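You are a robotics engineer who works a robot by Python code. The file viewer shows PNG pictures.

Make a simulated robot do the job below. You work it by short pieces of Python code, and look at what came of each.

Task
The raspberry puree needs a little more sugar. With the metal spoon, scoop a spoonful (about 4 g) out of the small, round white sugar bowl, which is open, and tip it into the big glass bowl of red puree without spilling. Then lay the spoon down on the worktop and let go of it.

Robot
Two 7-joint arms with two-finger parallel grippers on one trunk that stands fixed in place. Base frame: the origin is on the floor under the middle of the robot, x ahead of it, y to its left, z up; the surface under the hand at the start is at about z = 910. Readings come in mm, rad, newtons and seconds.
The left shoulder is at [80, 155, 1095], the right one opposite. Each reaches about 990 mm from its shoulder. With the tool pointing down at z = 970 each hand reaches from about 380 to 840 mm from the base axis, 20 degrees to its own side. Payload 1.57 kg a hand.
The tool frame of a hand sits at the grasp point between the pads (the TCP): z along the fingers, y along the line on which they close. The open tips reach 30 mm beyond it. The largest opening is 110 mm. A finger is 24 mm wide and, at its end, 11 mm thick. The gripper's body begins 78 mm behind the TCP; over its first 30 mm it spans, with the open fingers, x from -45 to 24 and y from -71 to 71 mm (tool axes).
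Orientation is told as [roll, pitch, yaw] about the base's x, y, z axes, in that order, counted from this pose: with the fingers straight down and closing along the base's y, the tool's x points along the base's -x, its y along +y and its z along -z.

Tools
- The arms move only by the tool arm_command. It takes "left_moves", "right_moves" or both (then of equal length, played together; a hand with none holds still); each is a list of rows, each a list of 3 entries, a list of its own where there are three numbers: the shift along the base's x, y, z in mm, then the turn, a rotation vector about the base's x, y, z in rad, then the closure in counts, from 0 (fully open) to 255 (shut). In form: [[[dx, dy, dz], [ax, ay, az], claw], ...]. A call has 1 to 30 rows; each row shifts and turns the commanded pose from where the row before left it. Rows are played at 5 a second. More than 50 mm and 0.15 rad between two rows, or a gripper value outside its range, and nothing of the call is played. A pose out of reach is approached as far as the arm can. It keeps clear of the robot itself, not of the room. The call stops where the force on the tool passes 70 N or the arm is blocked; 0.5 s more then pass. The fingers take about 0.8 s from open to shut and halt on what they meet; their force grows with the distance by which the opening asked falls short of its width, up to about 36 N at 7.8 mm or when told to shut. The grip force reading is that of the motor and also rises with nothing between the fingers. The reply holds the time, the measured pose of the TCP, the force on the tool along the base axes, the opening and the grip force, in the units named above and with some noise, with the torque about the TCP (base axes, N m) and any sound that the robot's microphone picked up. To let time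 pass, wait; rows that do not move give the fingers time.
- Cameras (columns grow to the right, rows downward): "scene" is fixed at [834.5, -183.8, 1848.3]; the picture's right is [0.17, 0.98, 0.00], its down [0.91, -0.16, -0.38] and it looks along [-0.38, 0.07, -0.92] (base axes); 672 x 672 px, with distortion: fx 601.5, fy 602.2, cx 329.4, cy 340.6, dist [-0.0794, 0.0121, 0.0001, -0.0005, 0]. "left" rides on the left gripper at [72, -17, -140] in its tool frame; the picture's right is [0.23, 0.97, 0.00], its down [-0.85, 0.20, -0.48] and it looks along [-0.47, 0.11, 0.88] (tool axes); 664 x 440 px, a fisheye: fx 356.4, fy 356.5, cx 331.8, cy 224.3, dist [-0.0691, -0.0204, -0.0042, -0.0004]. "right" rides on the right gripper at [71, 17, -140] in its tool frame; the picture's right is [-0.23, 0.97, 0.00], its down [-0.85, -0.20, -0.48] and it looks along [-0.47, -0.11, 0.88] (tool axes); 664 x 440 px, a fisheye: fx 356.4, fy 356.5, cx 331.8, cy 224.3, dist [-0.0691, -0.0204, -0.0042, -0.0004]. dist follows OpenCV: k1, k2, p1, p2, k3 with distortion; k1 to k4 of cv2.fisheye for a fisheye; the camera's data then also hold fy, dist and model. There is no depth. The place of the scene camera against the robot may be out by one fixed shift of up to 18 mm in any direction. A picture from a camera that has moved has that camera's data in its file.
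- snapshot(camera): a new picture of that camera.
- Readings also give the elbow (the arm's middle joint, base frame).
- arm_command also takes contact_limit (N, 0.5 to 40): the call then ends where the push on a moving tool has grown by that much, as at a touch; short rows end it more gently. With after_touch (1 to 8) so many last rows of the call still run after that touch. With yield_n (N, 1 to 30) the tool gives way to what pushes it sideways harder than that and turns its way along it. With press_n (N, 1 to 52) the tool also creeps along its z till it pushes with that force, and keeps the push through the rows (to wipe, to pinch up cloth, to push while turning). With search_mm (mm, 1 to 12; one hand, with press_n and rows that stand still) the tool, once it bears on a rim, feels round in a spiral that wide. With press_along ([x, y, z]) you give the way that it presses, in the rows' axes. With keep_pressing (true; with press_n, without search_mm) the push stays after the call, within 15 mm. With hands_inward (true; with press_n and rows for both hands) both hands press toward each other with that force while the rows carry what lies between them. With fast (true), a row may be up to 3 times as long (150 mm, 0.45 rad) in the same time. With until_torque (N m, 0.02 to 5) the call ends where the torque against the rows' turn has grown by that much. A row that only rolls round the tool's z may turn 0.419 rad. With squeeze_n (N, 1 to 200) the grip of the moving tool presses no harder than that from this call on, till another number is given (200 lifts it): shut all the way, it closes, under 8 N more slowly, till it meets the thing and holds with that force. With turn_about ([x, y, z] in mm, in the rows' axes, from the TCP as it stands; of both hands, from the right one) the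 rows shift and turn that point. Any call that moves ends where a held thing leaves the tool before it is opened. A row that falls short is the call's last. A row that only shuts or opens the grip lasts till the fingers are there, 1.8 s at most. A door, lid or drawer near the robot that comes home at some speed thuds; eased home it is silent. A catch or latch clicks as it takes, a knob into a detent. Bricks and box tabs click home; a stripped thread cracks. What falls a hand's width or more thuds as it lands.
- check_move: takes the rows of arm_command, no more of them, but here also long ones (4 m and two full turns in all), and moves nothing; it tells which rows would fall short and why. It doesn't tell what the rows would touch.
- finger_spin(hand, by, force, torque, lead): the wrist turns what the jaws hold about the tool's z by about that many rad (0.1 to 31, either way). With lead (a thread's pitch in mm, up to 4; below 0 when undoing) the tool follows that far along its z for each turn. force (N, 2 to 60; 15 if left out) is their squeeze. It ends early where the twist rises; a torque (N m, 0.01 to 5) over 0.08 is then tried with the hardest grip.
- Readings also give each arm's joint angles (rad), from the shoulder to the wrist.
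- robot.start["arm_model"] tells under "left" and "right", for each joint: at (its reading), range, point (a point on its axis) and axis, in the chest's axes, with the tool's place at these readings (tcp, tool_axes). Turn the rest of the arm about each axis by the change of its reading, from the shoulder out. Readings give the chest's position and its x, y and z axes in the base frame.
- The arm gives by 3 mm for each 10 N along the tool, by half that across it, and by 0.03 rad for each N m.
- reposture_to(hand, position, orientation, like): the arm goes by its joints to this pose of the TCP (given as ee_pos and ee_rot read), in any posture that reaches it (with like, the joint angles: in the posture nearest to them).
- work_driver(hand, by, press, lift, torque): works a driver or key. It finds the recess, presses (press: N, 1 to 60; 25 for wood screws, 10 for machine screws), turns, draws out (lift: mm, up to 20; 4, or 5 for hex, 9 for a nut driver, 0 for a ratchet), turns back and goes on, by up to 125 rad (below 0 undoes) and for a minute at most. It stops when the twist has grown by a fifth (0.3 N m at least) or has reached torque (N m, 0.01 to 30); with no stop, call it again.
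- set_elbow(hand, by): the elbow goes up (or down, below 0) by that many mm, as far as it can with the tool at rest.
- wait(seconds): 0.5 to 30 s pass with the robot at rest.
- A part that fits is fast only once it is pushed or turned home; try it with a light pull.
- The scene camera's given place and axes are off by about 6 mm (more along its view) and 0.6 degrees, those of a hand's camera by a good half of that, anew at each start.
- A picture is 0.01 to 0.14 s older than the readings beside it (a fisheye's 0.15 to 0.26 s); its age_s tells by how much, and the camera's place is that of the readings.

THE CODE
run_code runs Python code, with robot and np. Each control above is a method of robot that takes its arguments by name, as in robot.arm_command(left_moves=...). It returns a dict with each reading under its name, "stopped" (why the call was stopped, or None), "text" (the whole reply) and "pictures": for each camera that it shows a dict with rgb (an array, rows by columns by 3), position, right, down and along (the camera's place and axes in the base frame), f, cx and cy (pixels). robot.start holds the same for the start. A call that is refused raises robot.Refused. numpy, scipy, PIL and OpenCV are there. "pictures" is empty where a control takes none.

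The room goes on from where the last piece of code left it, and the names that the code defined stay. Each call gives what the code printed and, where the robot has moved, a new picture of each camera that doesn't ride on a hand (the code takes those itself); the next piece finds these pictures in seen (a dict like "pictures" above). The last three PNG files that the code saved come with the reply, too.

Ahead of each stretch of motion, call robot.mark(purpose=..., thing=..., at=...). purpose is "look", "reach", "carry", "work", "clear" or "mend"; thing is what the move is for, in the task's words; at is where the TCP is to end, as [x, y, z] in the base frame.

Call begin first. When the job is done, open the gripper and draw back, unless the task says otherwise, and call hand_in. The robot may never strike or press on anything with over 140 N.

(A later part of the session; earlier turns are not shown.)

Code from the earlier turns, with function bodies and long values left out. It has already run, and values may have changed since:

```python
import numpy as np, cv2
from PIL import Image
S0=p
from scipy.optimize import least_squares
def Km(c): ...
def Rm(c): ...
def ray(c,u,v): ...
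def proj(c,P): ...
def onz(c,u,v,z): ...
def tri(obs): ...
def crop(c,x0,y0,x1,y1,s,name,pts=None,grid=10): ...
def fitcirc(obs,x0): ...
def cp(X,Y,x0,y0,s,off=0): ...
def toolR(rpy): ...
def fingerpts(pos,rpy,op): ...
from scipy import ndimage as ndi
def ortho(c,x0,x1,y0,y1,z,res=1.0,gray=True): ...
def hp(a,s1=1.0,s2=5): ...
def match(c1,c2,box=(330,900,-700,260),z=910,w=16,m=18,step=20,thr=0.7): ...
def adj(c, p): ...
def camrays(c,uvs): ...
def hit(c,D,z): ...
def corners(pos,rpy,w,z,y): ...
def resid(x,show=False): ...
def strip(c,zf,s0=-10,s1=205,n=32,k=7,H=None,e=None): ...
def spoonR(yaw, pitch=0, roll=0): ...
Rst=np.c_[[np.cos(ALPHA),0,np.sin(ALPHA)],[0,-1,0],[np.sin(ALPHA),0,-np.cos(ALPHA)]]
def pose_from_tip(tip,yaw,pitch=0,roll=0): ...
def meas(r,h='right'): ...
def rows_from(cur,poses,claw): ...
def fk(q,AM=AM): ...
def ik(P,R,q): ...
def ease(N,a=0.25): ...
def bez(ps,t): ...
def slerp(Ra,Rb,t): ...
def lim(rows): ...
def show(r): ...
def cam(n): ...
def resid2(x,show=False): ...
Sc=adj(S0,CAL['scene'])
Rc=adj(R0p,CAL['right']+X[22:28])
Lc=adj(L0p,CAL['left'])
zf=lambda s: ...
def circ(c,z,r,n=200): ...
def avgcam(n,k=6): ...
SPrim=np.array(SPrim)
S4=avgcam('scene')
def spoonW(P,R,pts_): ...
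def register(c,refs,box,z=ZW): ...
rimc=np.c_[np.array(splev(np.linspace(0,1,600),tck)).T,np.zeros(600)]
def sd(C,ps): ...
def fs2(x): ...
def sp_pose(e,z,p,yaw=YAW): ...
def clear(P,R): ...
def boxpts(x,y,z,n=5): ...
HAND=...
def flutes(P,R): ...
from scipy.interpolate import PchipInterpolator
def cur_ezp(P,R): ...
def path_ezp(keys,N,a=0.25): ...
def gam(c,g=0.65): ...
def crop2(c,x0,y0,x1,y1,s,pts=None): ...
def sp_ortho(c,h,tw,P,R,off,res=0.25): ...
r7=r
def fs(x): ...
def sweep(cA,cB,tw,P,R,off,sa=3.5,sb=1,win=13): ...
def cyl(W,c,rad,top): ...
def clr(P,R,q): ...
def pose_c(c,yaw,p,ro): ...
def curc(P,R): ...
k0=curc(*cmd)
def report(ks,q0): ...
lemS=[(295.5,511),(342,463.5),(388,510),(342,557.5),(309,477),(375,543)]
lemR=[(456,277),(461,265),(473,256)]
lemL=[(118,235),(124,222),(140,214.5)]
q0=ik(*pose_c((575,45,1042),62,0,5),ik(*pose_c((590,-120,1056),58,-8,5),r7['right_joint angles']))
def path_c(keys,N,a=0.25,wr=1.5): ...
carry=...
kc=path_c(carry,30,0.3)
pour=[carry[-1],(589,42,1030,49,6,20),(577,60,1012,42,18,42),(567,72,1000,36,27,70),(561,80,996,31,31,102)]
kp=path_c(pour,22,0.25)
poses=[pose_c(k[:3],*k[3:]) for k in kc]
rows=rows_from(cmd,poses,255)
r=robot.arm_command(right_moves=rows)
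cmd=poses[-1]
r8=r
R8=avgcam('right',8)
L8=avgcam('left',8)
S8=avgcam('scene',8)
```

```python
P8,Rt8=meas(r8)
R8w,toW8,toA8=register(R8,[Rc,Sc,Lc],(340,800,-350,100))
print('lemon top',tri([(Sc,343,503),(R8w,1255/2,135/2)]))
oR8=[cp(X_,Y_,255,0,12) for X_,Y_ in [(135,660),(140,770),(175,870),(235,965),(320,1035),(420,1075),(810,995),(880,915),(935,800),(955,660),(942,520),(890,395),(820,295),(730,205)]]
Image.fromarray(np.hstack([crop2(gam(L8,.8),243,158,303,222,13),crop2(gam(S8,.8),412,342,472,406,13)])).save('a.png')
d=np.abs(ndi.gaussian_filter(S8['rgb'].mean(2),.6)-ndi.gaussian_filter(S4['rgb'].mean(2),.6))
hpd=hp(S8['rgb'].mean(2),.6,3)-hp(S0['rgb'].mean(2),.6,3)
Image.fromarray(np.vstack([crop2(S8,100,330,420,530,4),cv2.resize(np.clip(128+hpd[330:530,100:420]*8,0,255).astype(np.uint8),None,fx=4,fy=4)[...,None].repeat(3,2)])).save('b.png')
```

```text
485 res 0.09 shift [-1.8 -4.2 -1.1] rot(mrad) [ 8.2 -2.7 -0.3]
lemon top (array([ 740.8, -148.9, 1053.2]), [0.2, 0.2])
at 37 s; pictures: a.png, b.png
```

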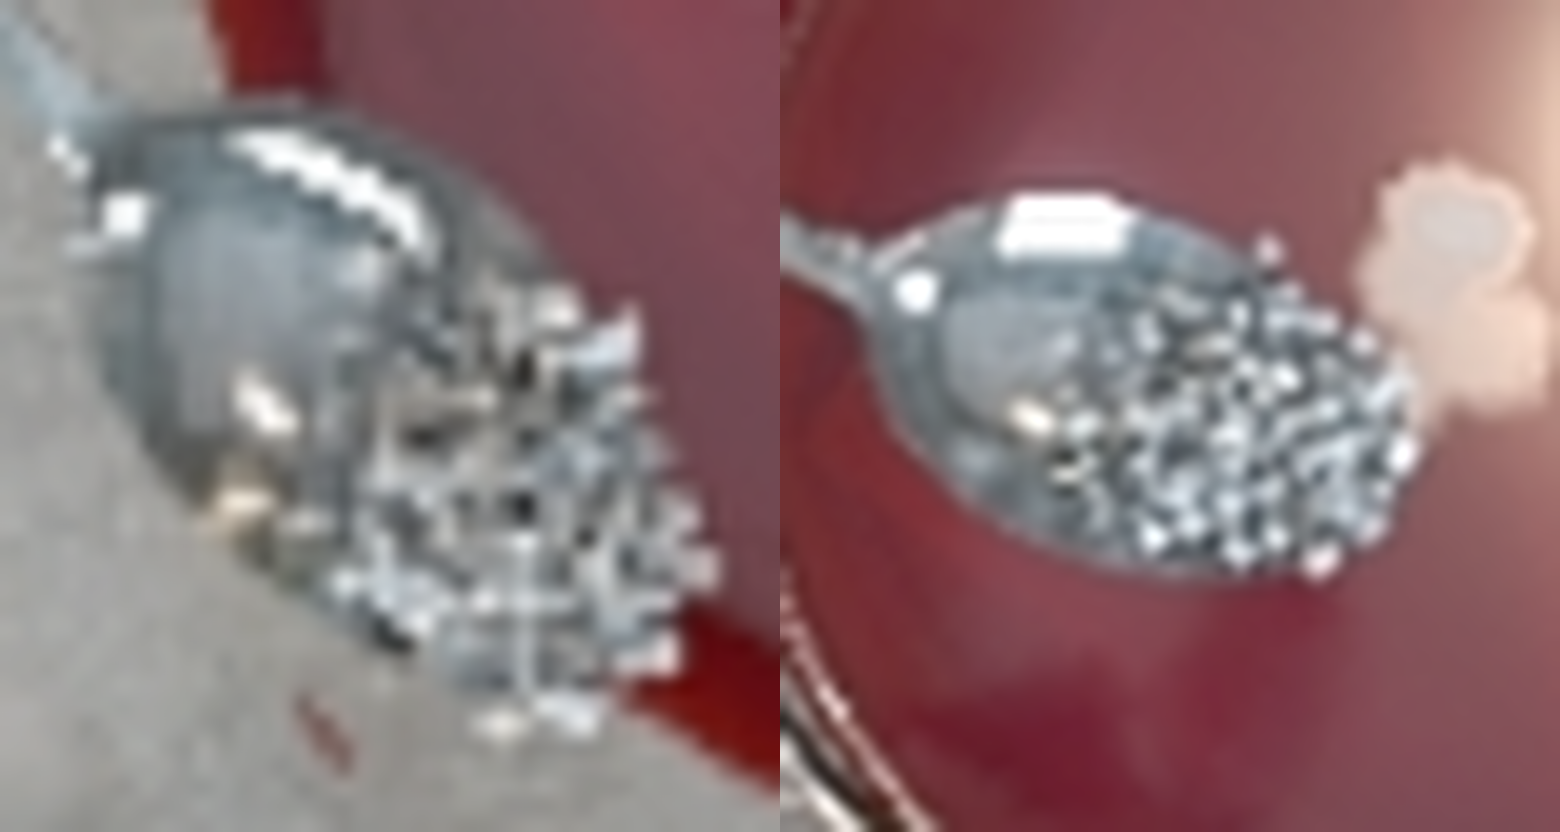

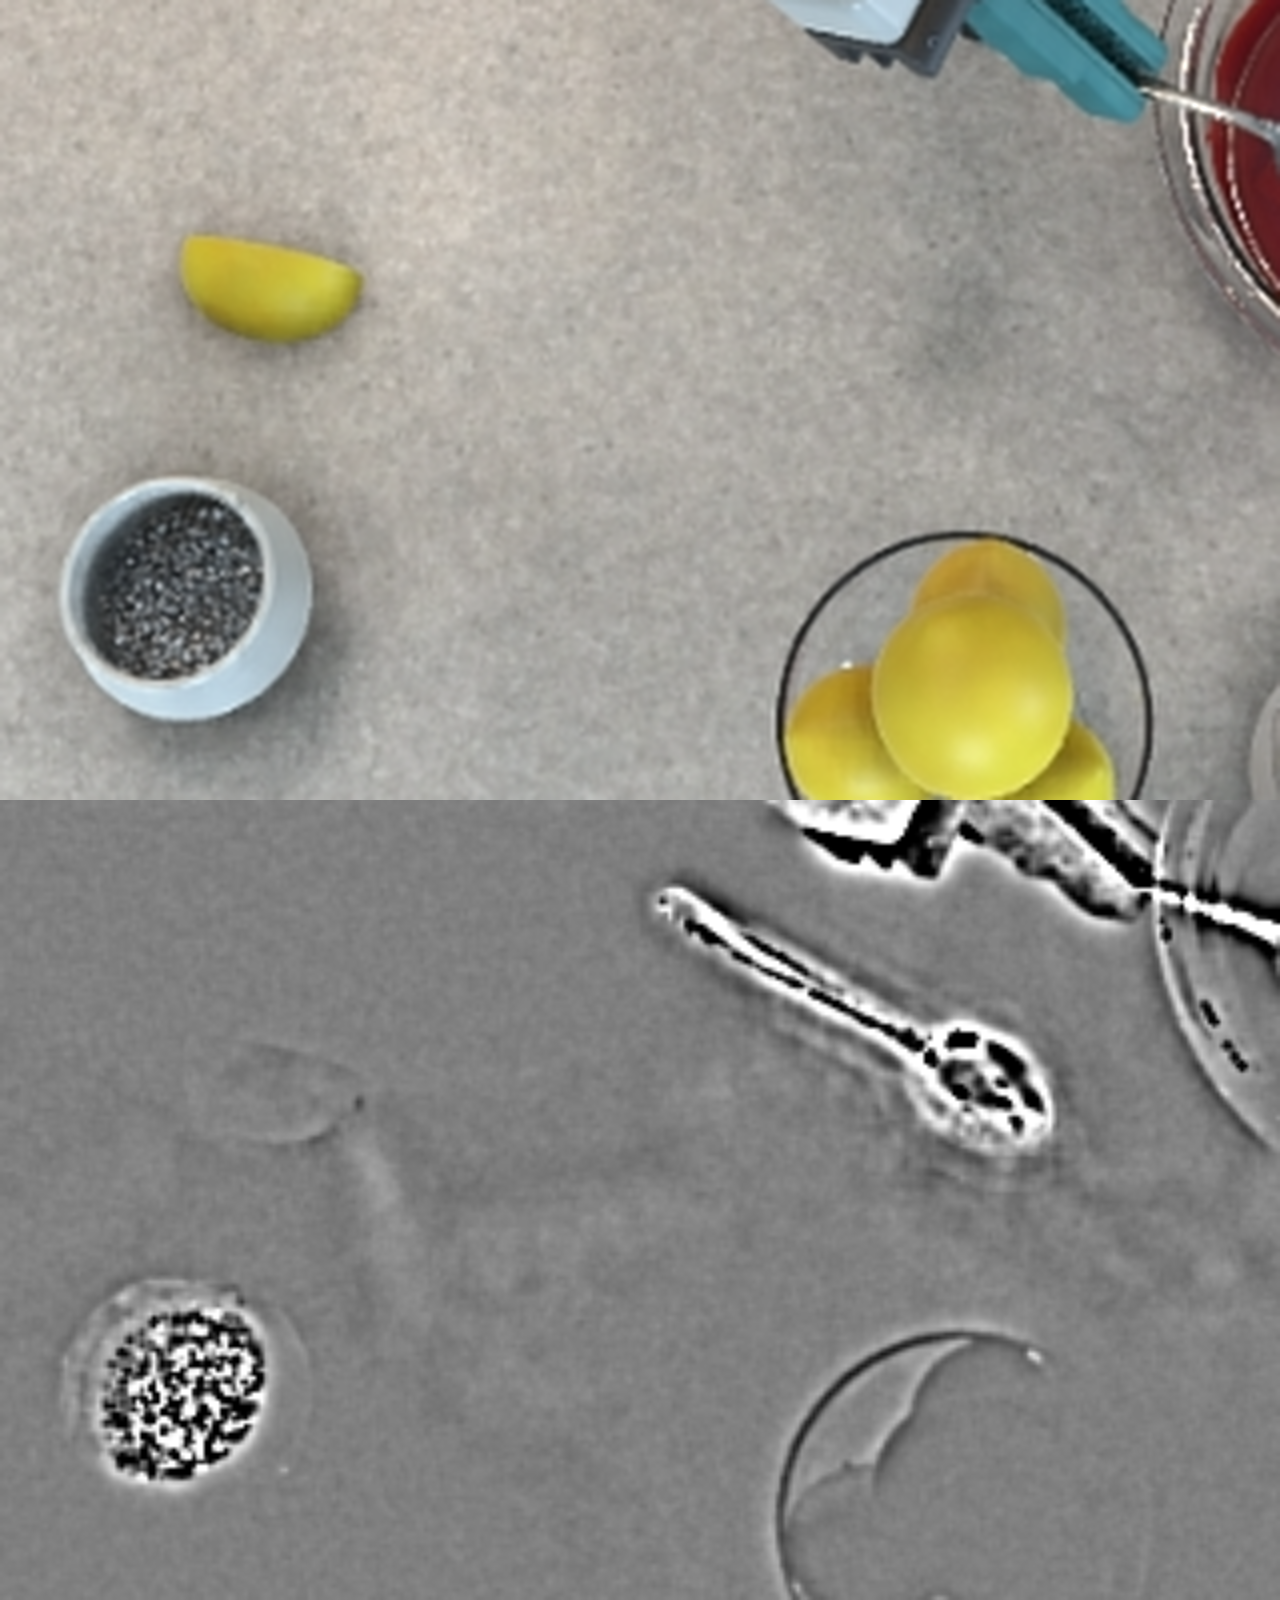

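```python
oL8=[cp(X_,Y_,243,158,13) for X_,Y_ in [(85,220),(90,320),(125,420),(190,510),(280,585),(390,650),(180,108),(280,92),(380,122),(470,180),(540,250)]]
oS8=[cp(X_,Y_,412,342,13,780) for X_,Y_ in [(872,370),(915,445),(990,510),(1090,555),(1190,578),(950,212),(1040,192),(1140,203),(1220,240)]]
def fs(x):
    W=toW8(spoonW(P8,Rt8,rimc+x));return np.r_[sd(proj(R8w,W),oR8),sd(proj(S8,W),oS8)*2,sd(proj(L8,W),oL8)*1.5]
s=least_squares(fs,[0.1,0.1,0.1],diff_step=0.05);print(s.x,s.fun);off8=s.x
def sweep3(cs,sig,tw,P,R,off,win=14):
    hs=np.arange(-12,14,.5);sc=[];g=lambda x:ndi.gaussian_filter(x,win)
    for h in hs:
        I=[]
        for c,s_ in zip(cs,sig):
            A,E,N=sp_ortho(c,h,tw,P,R,off);I.append(hp(A.mean(2),s_,12))
        cc=lambda a,b:g(a*b)/np.sqrt(g(a*a)*g(b*b)+1e-6)
        sc.append((cc(I[0],I[1])+cc(I[0],I[2])+cc(I[1],I[2]))/3)
    sc=np.array(sc);Hh=hs[sc.argmax(0)];Cc=sc.max(0)
    print('e:',E[0,88:264:16])
    for i in range(40,176,16): print('%5.0f'%N[i,0],' '.join('%5.1f(%.1f)'%(Hh[i,j],Cc[i,j]) for j in range(88,264,16)))
    m=(abs(N)<8)&(E>-28)&(E<-8);print(np.c_[hs,[x[m].mean()*10 for x in sc]][::2].T)
sweep3([R8w,L8,S8],[3,2,1],toW8,P8,Rt8,off8)
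ims=[]
for h in (-2,2,6):
    row=[]
    for c in (R8w,L8,S8):
        A,_,_=sp_ortho(c,h,toW8,P8,Rt8,off8,res=0.14);A=np.ascontiguousarray(A)
        for e_,n_,_ in SPrim: cv2.circle(A,(int((e_+62)/.14),int((26-n_)/.14)),1,(255,0,0),-1)
        row.append(A)
    ims.append(np.hstack(row))
Image.fromarray(np.vstack(ims)).save('a.png')
```

```text
[3.  1.2 3. ] [ 0.8 -0.2 -0.7 -1.5 -2.1 -2.2 -3.4 -3.  -2.  -0.7 -0.4 -0.3 -0.7 -1.1
  2.4  2.9  2.4  0.9 -1.6  0.1 -0.7 -1.9 -2.1  1.9  1.6  0.4 -0.6 -1.4
 -2.7  2.8  1.7  1.2  0.6 -0.1]
e: [-40. -36. -32. -28. -24. -20. -16. -12.  -8.  -4.   0.]
   16   6.5(0.6)   7.0(0.6)   6.0(0.4)   5.5(0.2)  13.5(0.2)   0.0(0.2)   0.0(0.3)   0.5(0.3)   2.0(0.2)   2.0(0.3)   2.0(0.2)
   12   3.5(0.6)   4.0(0.4)   5.5(0.3)   5.5(0.2)  13.5(0.2)  13.0(0.2)   0.0(0.2)   0.5(0.2)   2.0(0.2)   2.0(0.3)  -4.5(0.2)
    8   2.5(0.5)   3.5(0.3)   5.0(0.2)  -3.0(0.1)  12.5(0.1)  12.0(0.2)  11.5(0.2)  11.0(0.1)   1.5(0.1)  -4.5(0.2)  -4.5(0.3)
    4   2.5(0.3)   3.5(0.1) -12.0(0.1) -12.0(0.1)   4.0(0.1)  -3.0(0.1)  -3.0(0.2)  11.5(0.2)  11.0(0.2)  -4.0(0.2)  -4.5(0.2)
    0   2.0(0.1)  13.5(0.1)  -4.0(0.1)  -5.5(0.1)   5.0(0.2)   5.0(0.3)  -3.5(0.3)  -4.0(0.3) -12.0(0.2)  -4.0(0.2)   6.5(0.2)
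   -4   2.0(0.1)  13.5(0.1)  13.0(0.2)  -5.0(0.2)   5.0(0.2)   4.5(0.3)   4.5(0.3) -12.0(0.2) -12.0(0.3)   6.5(0.3)   6.5(0.4)
   -8   2.0(0.1) -11.5(0.1)  12.0(0.2)  12.5(0.2)   3.5(0.1)   3.5(0.1)   2.5(0.1)   7.0(0.2)   1.5(0.2)   7.0(0.3)   6.5(0.4)
  -12   7.0(0.2) -11.5(0.2) -11.5(0.2)  11.5(0.2) -11.5(0.1) -11.5(0.2)   0.0(0.2)   0.0(0.3)   0.5(0.3)  -4.0(0.4)   7.0(0.4)
  -16   7.5(0.3) -11.0(0.2)  11.0(0.2)  11.0(0.2)   9.5(0.1) -11.5(0.1)  -1.0(0.2)  -0.5(0.4)  -1.0(0.4)  -3.5(0.3)  -4.5(0.3)
[[-12.  -11.  -10.   -9.   -8.   -7.   -6.   -5.   -4.   -3.   -2.   -1.
    0.    1.    2.    3.    4.    5.    6.    7.    8.    9.   10.   11.
   12.   13. ]
 [  0.3  -0.   -0.4  -0.5  -0.5  -0.3   0.1   0.7   1.    0.8   0.3  -0.3
   -0.6  -0.4   0.1   0.7   1.1   1.2   0.6  -0.5  -1.4  -1.5  -0.5   0.6
    1.    0.6]]
at 37 s; pictures: a.png
```

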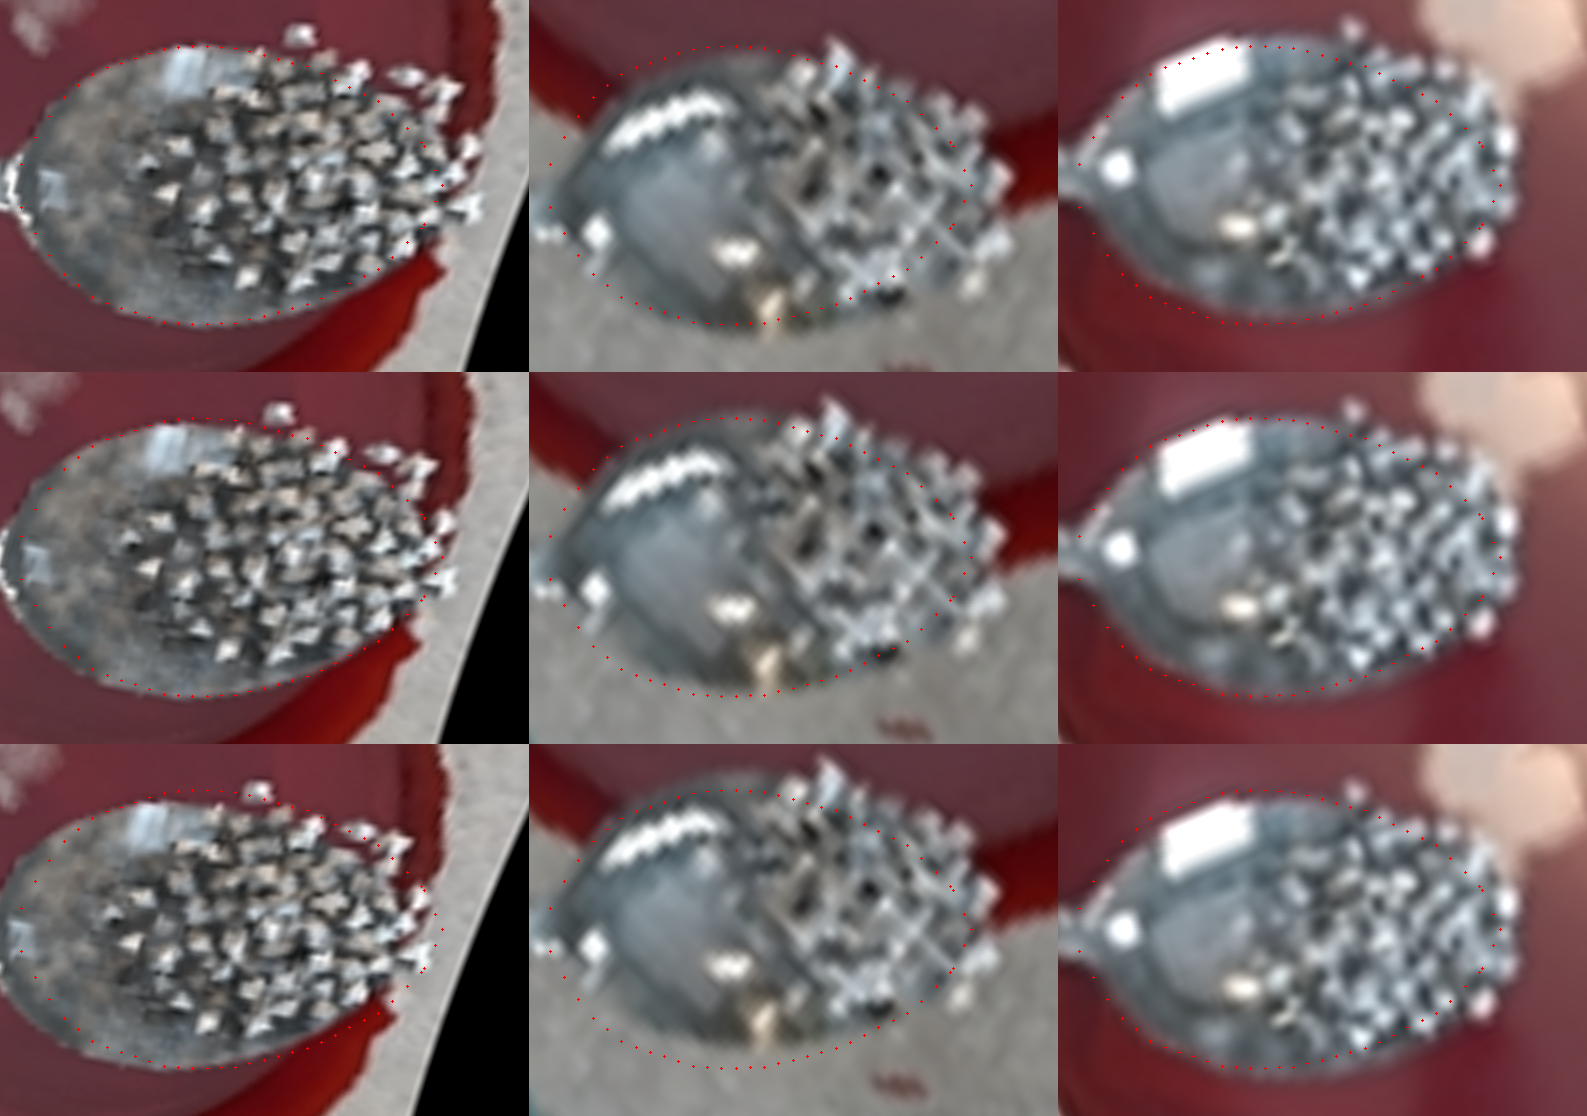

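```python
W=P8+HAND@Rt8.T
Image.fromarray(crop2(L8,0,20,320,240,4,[proj(L8,W[:-225]),proj(L8,W[-225:])])).save('a.png')
pour=[curc(*cmd),(591,38,1034,51,4,22),(580,55,1018,44,16,45),(568,70,1004,37,27,72),(561,80,997,31,32,104)]
kp=path_c(pour,24,0.25)
report(kp[1::2],r8['right_joint angles'])
poses=[pose_c(k[:3],*k[3:]) for k in kp]
rows=rows_from(cmd,poses,255);print(lim(rows));print(robot.check_move(right_moves=rows)['text'])
```

```text
[ 596   24 1045   53   -3    7] [0.39 0.2  0.39 2.17 0.64 0.59 1.7 ] {'left': 69, 'rim': 27, 'puree': 72, 'bottle': 121, 'lem': 105, 'fl': 368}
[ 594   29 1041   52   -1   12] [0.35 0.23 0.36 2.11 0.56 0.68 1.84] {'left': 69, 'rim': 26, 'puree': 74, 'bottle': 124, 'lem': 98, 'fl': 364}
[ 591   37 1035   51    3   21] [0.31 0.29 0.33 2.02 0.5  0.82 2.03] {'left': 57, 'rim': 22, 'puree': 72, 'bottle': 129, 'lem': 90, 'fl': 350}
[ 587   45 1028   49    8   30] [0.27 0.34 0.31 1.95 0.48 0.95 2.21] {'left': 46, 'rim': 18, 'puree': 65, 'bottle': 135, 'lem': 89, 'fl': 338}
[ 582   52 1021   46   14   40] [0.26 0.39 0.29 1.91 0.52 1.04 2.36] {'left': 40, 'rim': 18, 'puree': 58, 'bottle': 143, 'lem': 86, 'fl': 328}
[ 578   58 1015   43   18   50] [0.26 0.43 0.28 1.9  0.58 1.11 2.49] {'left': 43, 'rim': 20, 'puree': 51, 'bottle': 138, 'lem': 65, 'fl': 306}
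[ 573   64 1009   40   23   60] [0.27 0.47 0.28 1.91 0.68 1.16 2.59] {'left': 49, 'rim': 23, 'puree': 43, 'bottle': 138, 'lem': 53, 'fl': 285}
[ 568   70 1004   37   27   71] [0.31 0.5  0.28 1.96 0.81 1.17 2.65] {'left': 55, 'rim': 26, 'puree': 37, 'bottle': 145, 'lem': 56, 'fl': 274}
[ 565   74 1001   35   29   83] [0.36 0.52 0.29 2.04 0.97 1.17 2.66] {'left': 64, 'rim': 29, 'puree': 33, 'bottle': 164, 'lem': 69, 'fl': 280}
[562  78 998  33  31  95] [0.42 0.56 0.31 2.14 1.14 1.17 2.62] {'left': 78, 'rim': 28, 'puree': 31, 'bottle': 171, 'lem': 95, 'fl': 294}
[561  79 997  31  32 102] [0.45 0.58 0.33 2.2  1.26 1.18 2.57] {'left': 87, 'rim': 27, 'puree': 30, 'bottle': 172, 'lem': 113, 'fl': 299}
[561  80 997  31  32 104] [0.46 0.59 0.33 2.23 1.3  1.18 2.55] {'left': 91, 'rim': 26, 'puree': 29, 'bottle': 172, 'lem': 119, 'fl': 303}
every row is in reach
(np.float64(6.265525604626156), np.float64(0.11811941733679905))
every row is in reach
at 37 s; pictures: scene, a.png
```

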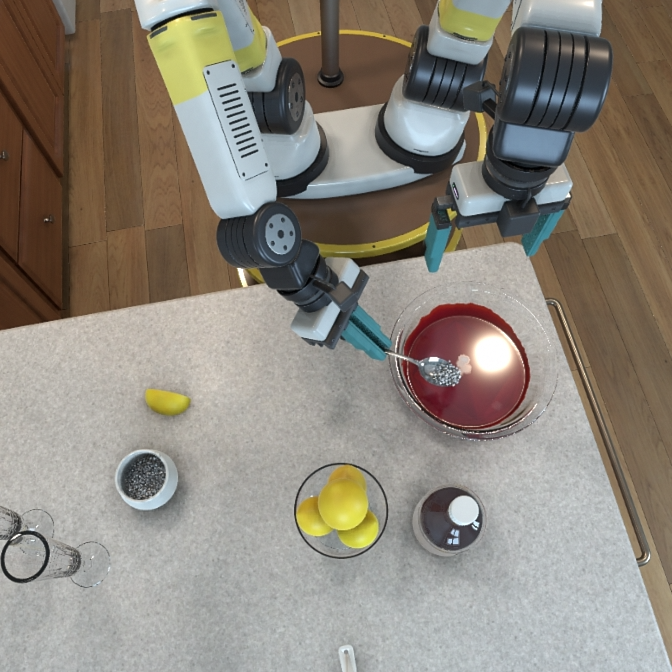

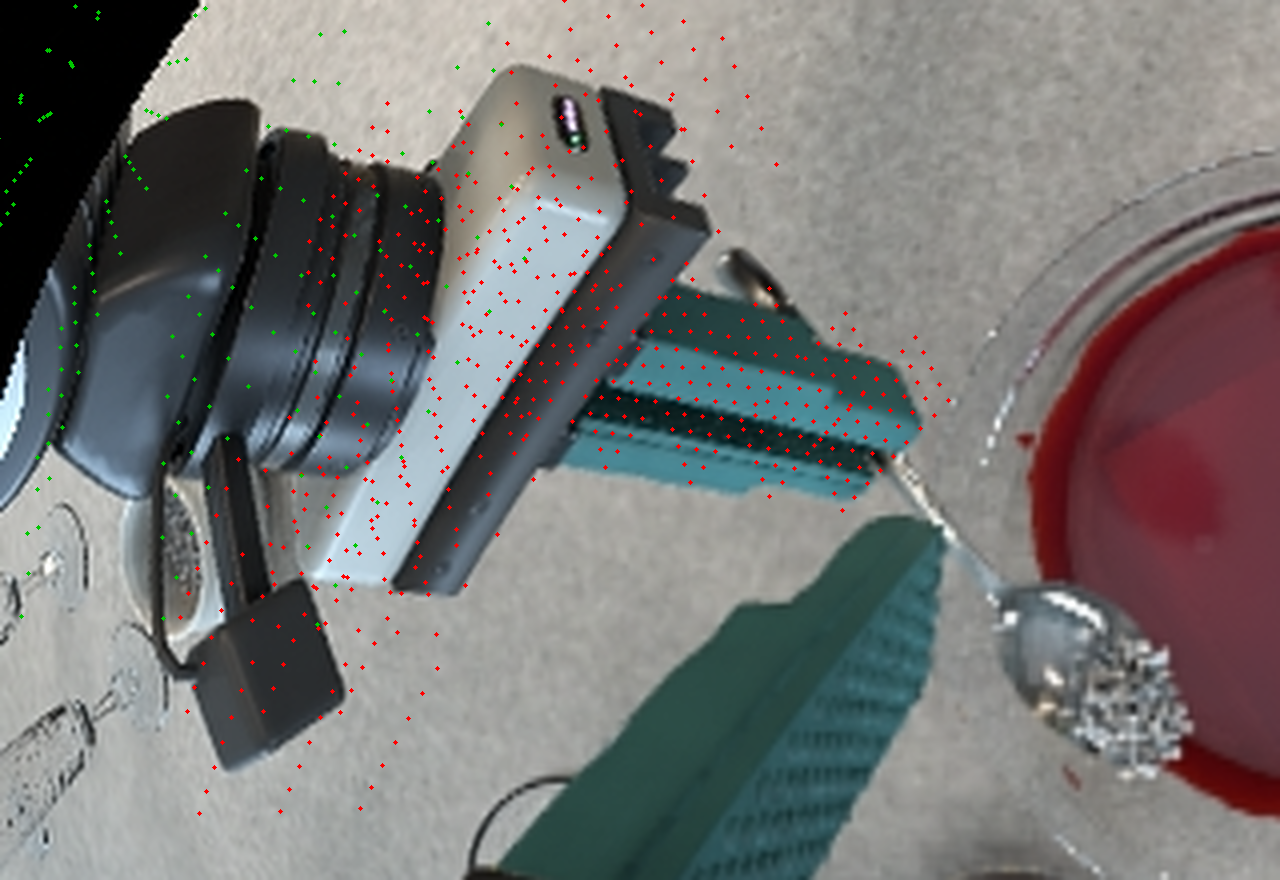

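```python
rows=rows+[[[0,0,0],[0,0,0],255]]*2
robot.mark(purpose='work',thing='tip the sugar into the glass bowl of puree',at=[float(v) for v in poses[-1][0]])
r=robot.arm_command(right_moves=rows);show(r);print(r['stopped'])
cmd=poses[-1];r9=r;print(curc(*meas(r)))
R9=cam('right');L9=cam('left');S9=cam('scene')
Image.fromarray(crop2(gam(R9,.8),200,0,420,140,6)).save('a.png')
Image.fromarray(L9['rgb']).resize((1328,880),Image.LANCZOS).save('b.png')
Image.fromarray(crop2(S9,370,270,570,450,5)).save('c.png')
```

```text
time_s: 41.9
right_ee_pos: [487.4, 14.5, 1052.1]
right_ee_rot: [-1.429, -0.592, 3.001]
right_wrist_force: [-1.0, 1.3, 0.4]
right_mean force: [-0.28, -0.23, -0.31]
right_wrist_torque: [-0.02, 0.02, 0.03]
right_opening: 8.4
right_finger_force: 36.3
right_joint angles: [0.489, 0.588, 0.363, 2.236, 1.285, 1.169, 2.555]
right_elbow: [305.2, -304.2, 1381.9]
right joints allow a turn about the tool's z of: [0.349, -6.283]
None
[559.8  79.4 996.7  31.5  32.1 104. ]
at 42 s; pictures: scene, a.png, b.png, c.png
```

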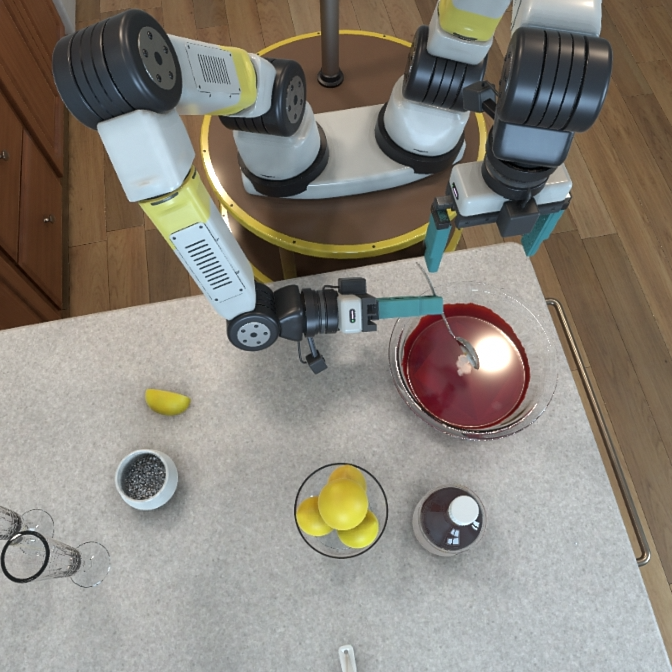

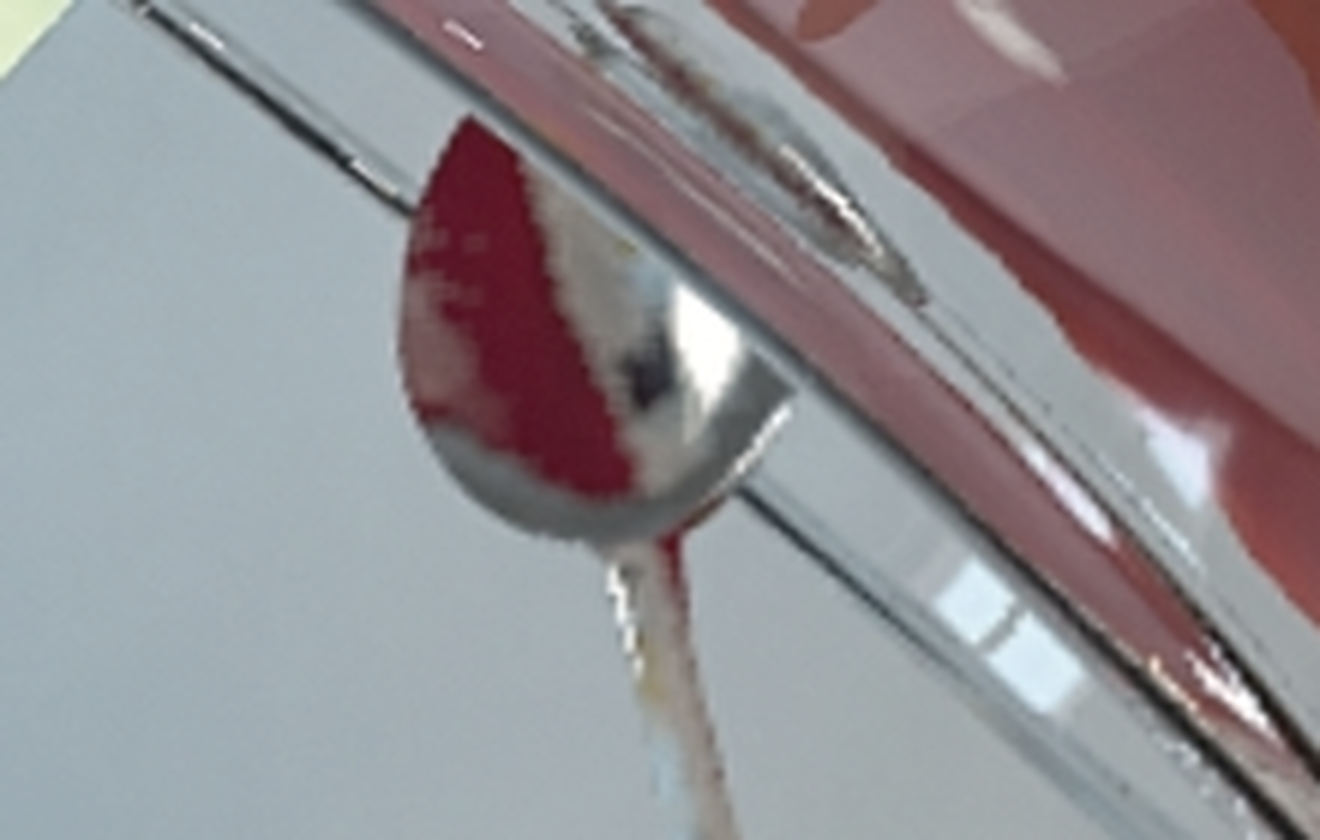

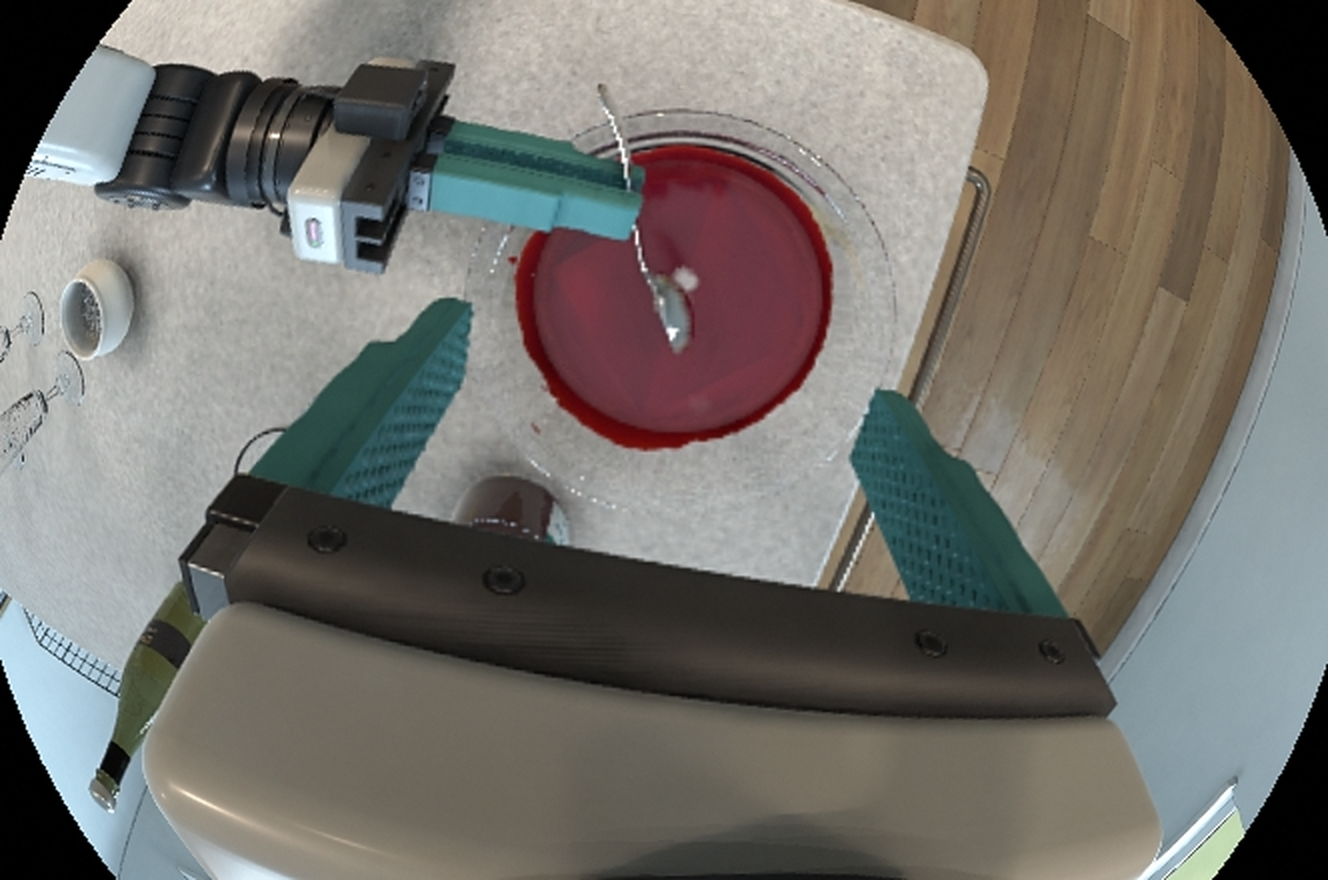

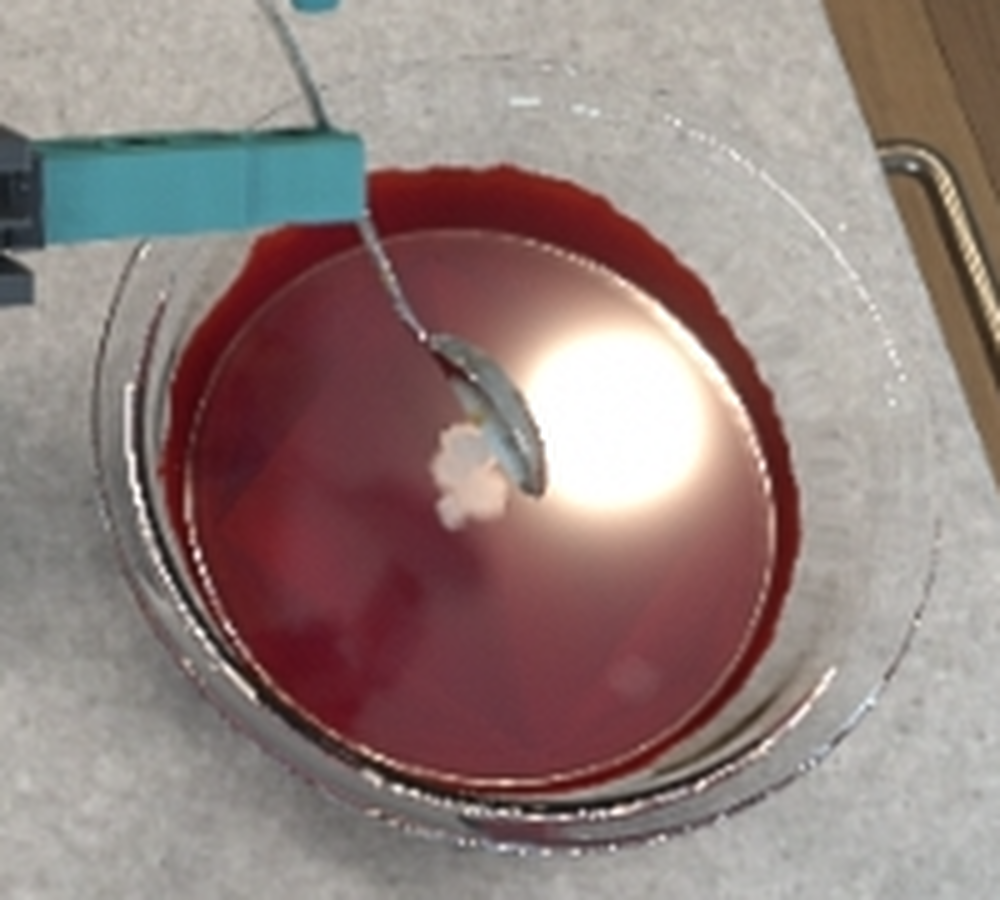

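```python
Pdown=np.array([500.6,-184.4,942.6]);Rdown=spoonR(45.6)@Rst
kd=curc(Pdown+[0,0,14],Rdown);print(kd)
back=[curc(*cmd),(566,62,1020,35,25,80),(572,15,1046,40,13,45),(577,-50,1046,44,4,14),(kd[0],kd[1]+8,1005,45.6,0,0),kd]
kb=path_c(back,26,0.2)
poses=[pose_c(k[:3],*k[3:]) for k in kb]
q=np.array(r9['right_joint angles']);worst={}
for P,R in poses:
    q=ik(P,R,q)
    for k,v in clr(P,R,q).items(): worst[k]=min(worst.get(k,1e9),v)
print(worst,q)
rows=rows_from(cmd,poses,255);print(lim(rows));ck=robot.check_move(right_moves=rows)['text'];print(ck)
if min(worst['left'],worst['lem'])>=30 and worst['rim']>=15 and 'every row' in ck and lim(rows)[1]<0.15:
    robot.mark(purpose='carry',thing='metal spoon back to the worktop',at=[float(v) for v in Pdown])
    r=robot.arm_command(right_moves=rows);show(r);print(r['stopped'])
    cmd=poses[-1];r10=r
    R10=cam('right');L10=cam('left')
    Image.fromarray(crop2(R10,200,0,440,260,4)).save('a.png')
    Image.fromarray(L10['rgb']).resize((1328,880),Image.LANCZOS).save('b.png')
```

```text
[ 578.2 -105.8  938.7   45.6    0.     0. ]
{'left': 54, 'rim': 27, 'puree': -25, 'bottle': 140, 'lem': 69, 'fl': 264} [0.6 0.3 0.4 2.4 0.9 0.3 1.2]
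(np.float64(19.0575050820212), np.float64(0.14825696647209863))
every row is in reach
time_s: 47.7
right_ee_pos: [499.9, -183.3, 958.0]
right_ee_rot: [0.001, 0.567, -2.346]
right_wrist_force: [-0.3, 0.0, -0.1]
right_wrist_torque: [-0.02, 0.01, 0.03]
right_opening: 8.4
right_finger_force: 36.0
right_joint angles: [0.66, 0.276, 0.374, 2.367, 0.897, 0.333, 1.169]
right_elbow: [203.3, -290.3, 1442.4]
right joints allow a turn about the tool's z of: [1.92, -6.283]
None
at 48 s; pictures: scene, a.png, b.png
```

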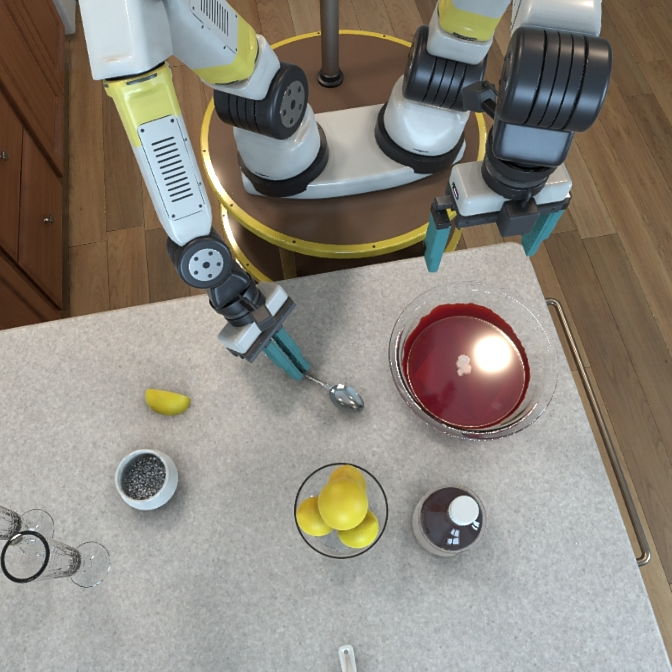

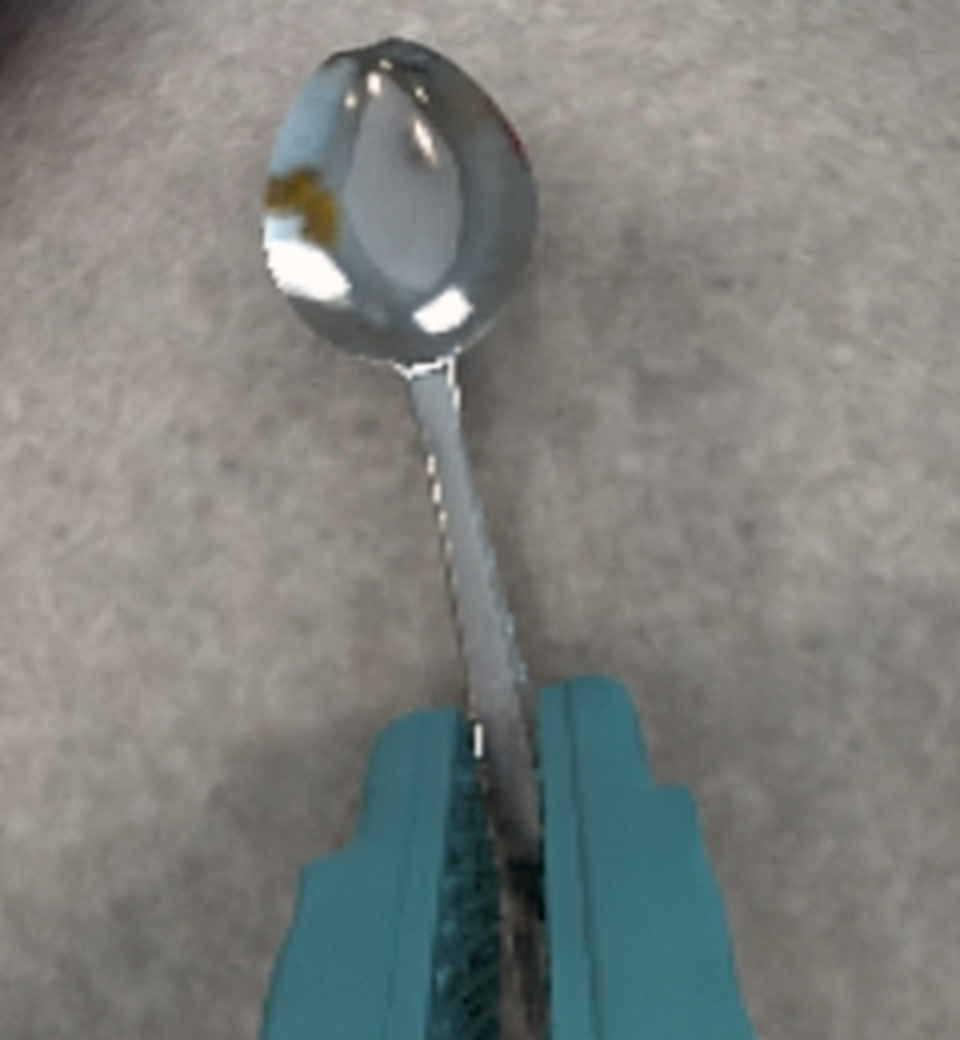

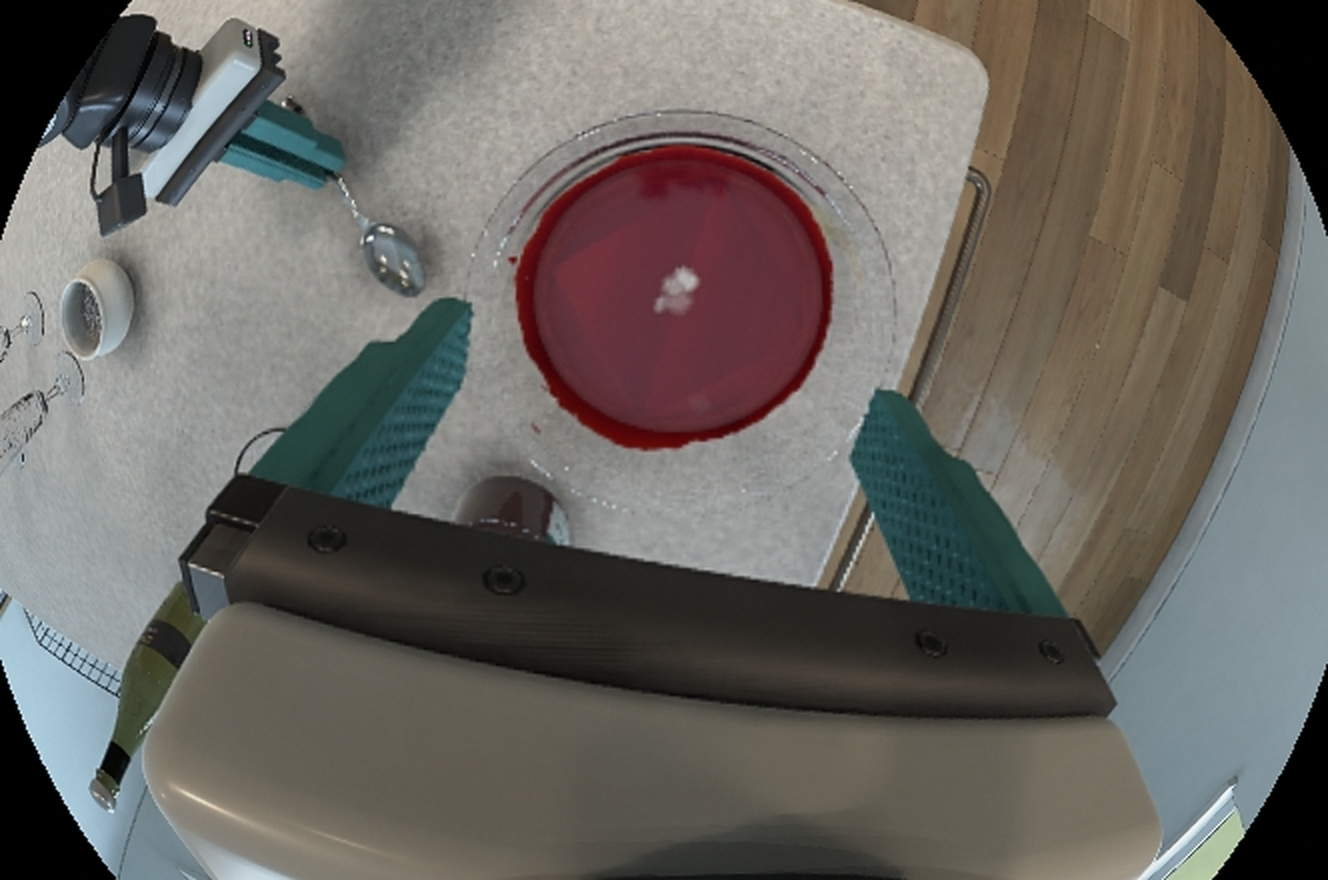

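```python
robot.mark(purpose='carry',thing='metal spoon back to the worktop',at=[float(v) for v in Pdown])
r=robot.arm_command(right_moves=[[[0,0,-d],[0,0,0],255] for d in (3,4,3.5,2.5,1.5,1.0)],contact_limit=2.0);show(r);print(r['stopped'])
r11=r
R11=cam('right');Image.fromarray(crop2(R11,200,0,440,260,4)).save('a.png')
```

```text
time_s: 49.8
right_ee_pos: [500.3, -184.4, 942.6]
right_ee_rot: [0.001, 0.567, -2.346]
right_wrist_force: [-0.3, 1.2, -0.5]
right_wrist_torque: [-0.02, -0.03, -0.02]
right_opening: 5.7
right_finger_force: 35.8
right_joint angles: [0.695, 0.318, 0.405, 2.372, 0.949, 0.297, 1.094]
right_elbow: [207.9, -299.2, 1437.3]
right joints allow a turn about the tool's z of: [2.094, -6.283]
stopped in row 6 (right hand): the force on the tool changed by as much as was asked; the commanded pose now lies on the row's line, as far along as the tool got
stopped in row 6 (right hand): the force on the tool changed by as much as was asked; the commanded pose now lies on the row's line, as far along as the tool got
at 50 s; pictures: scene, a.png
```

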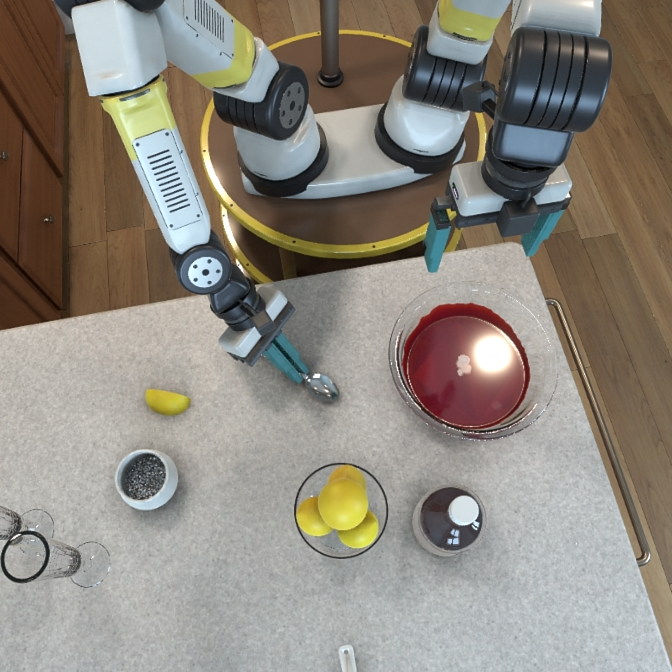

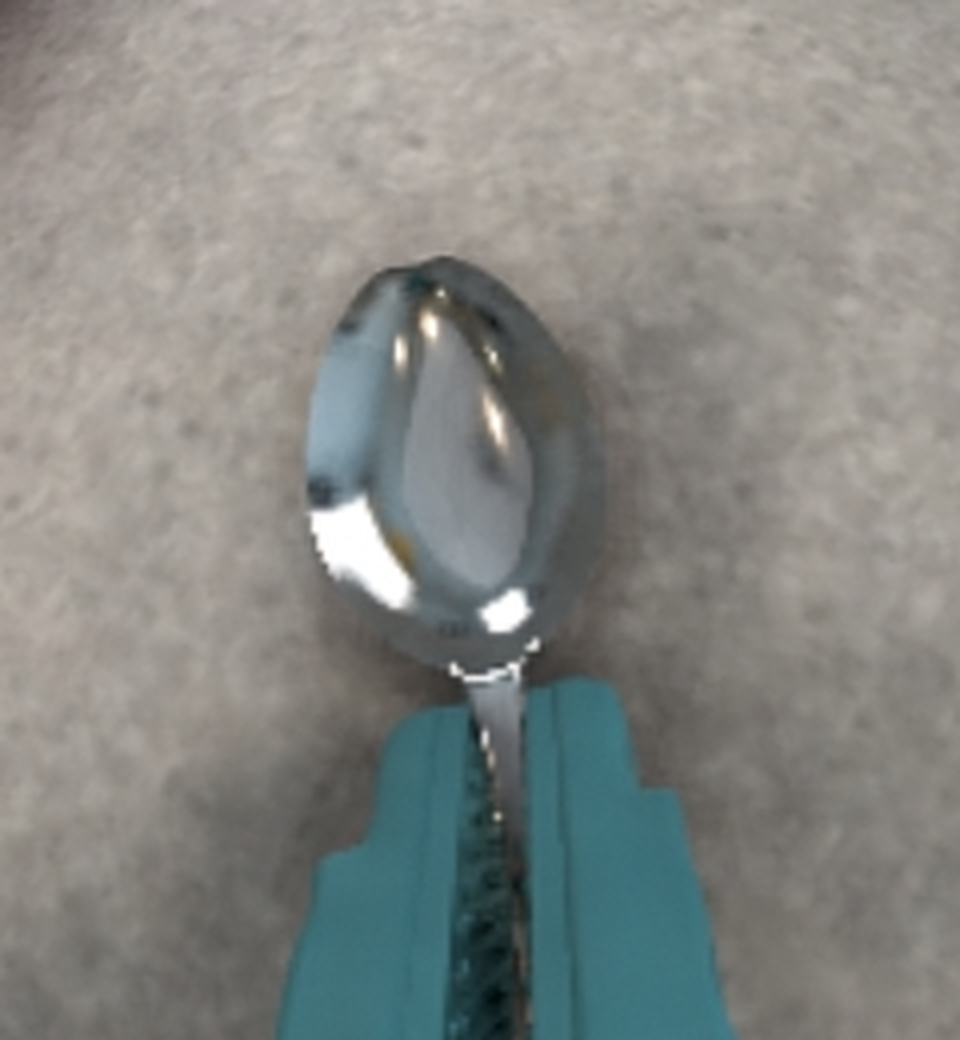

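```python
L11=cam('left');S11=cam('scene')
a=crop(L11,100,0,230,150,6,None,grid=20);b=crop(S11,220,300,370,450,6,None,grid=20)
Image.fromarray(np.hstack([a,b])).save('a.png')
R11w,toW11,toA11=register(R11,[Rc,Sc],(400,720,-380,0))
print('tip',tri([(R11w,200+420/4-.5,260/4-.5),(S11,338.3,398)]))
```

```text
434 res 0.05 shift [-0.7  0.3  0.3] rot(mrad) [ 0.1 -0.6  0.1]
tip (array([ 563.7, -120. ,  925.1]), [0.4, 0.4])
at 50 s; pictures: a.png
```

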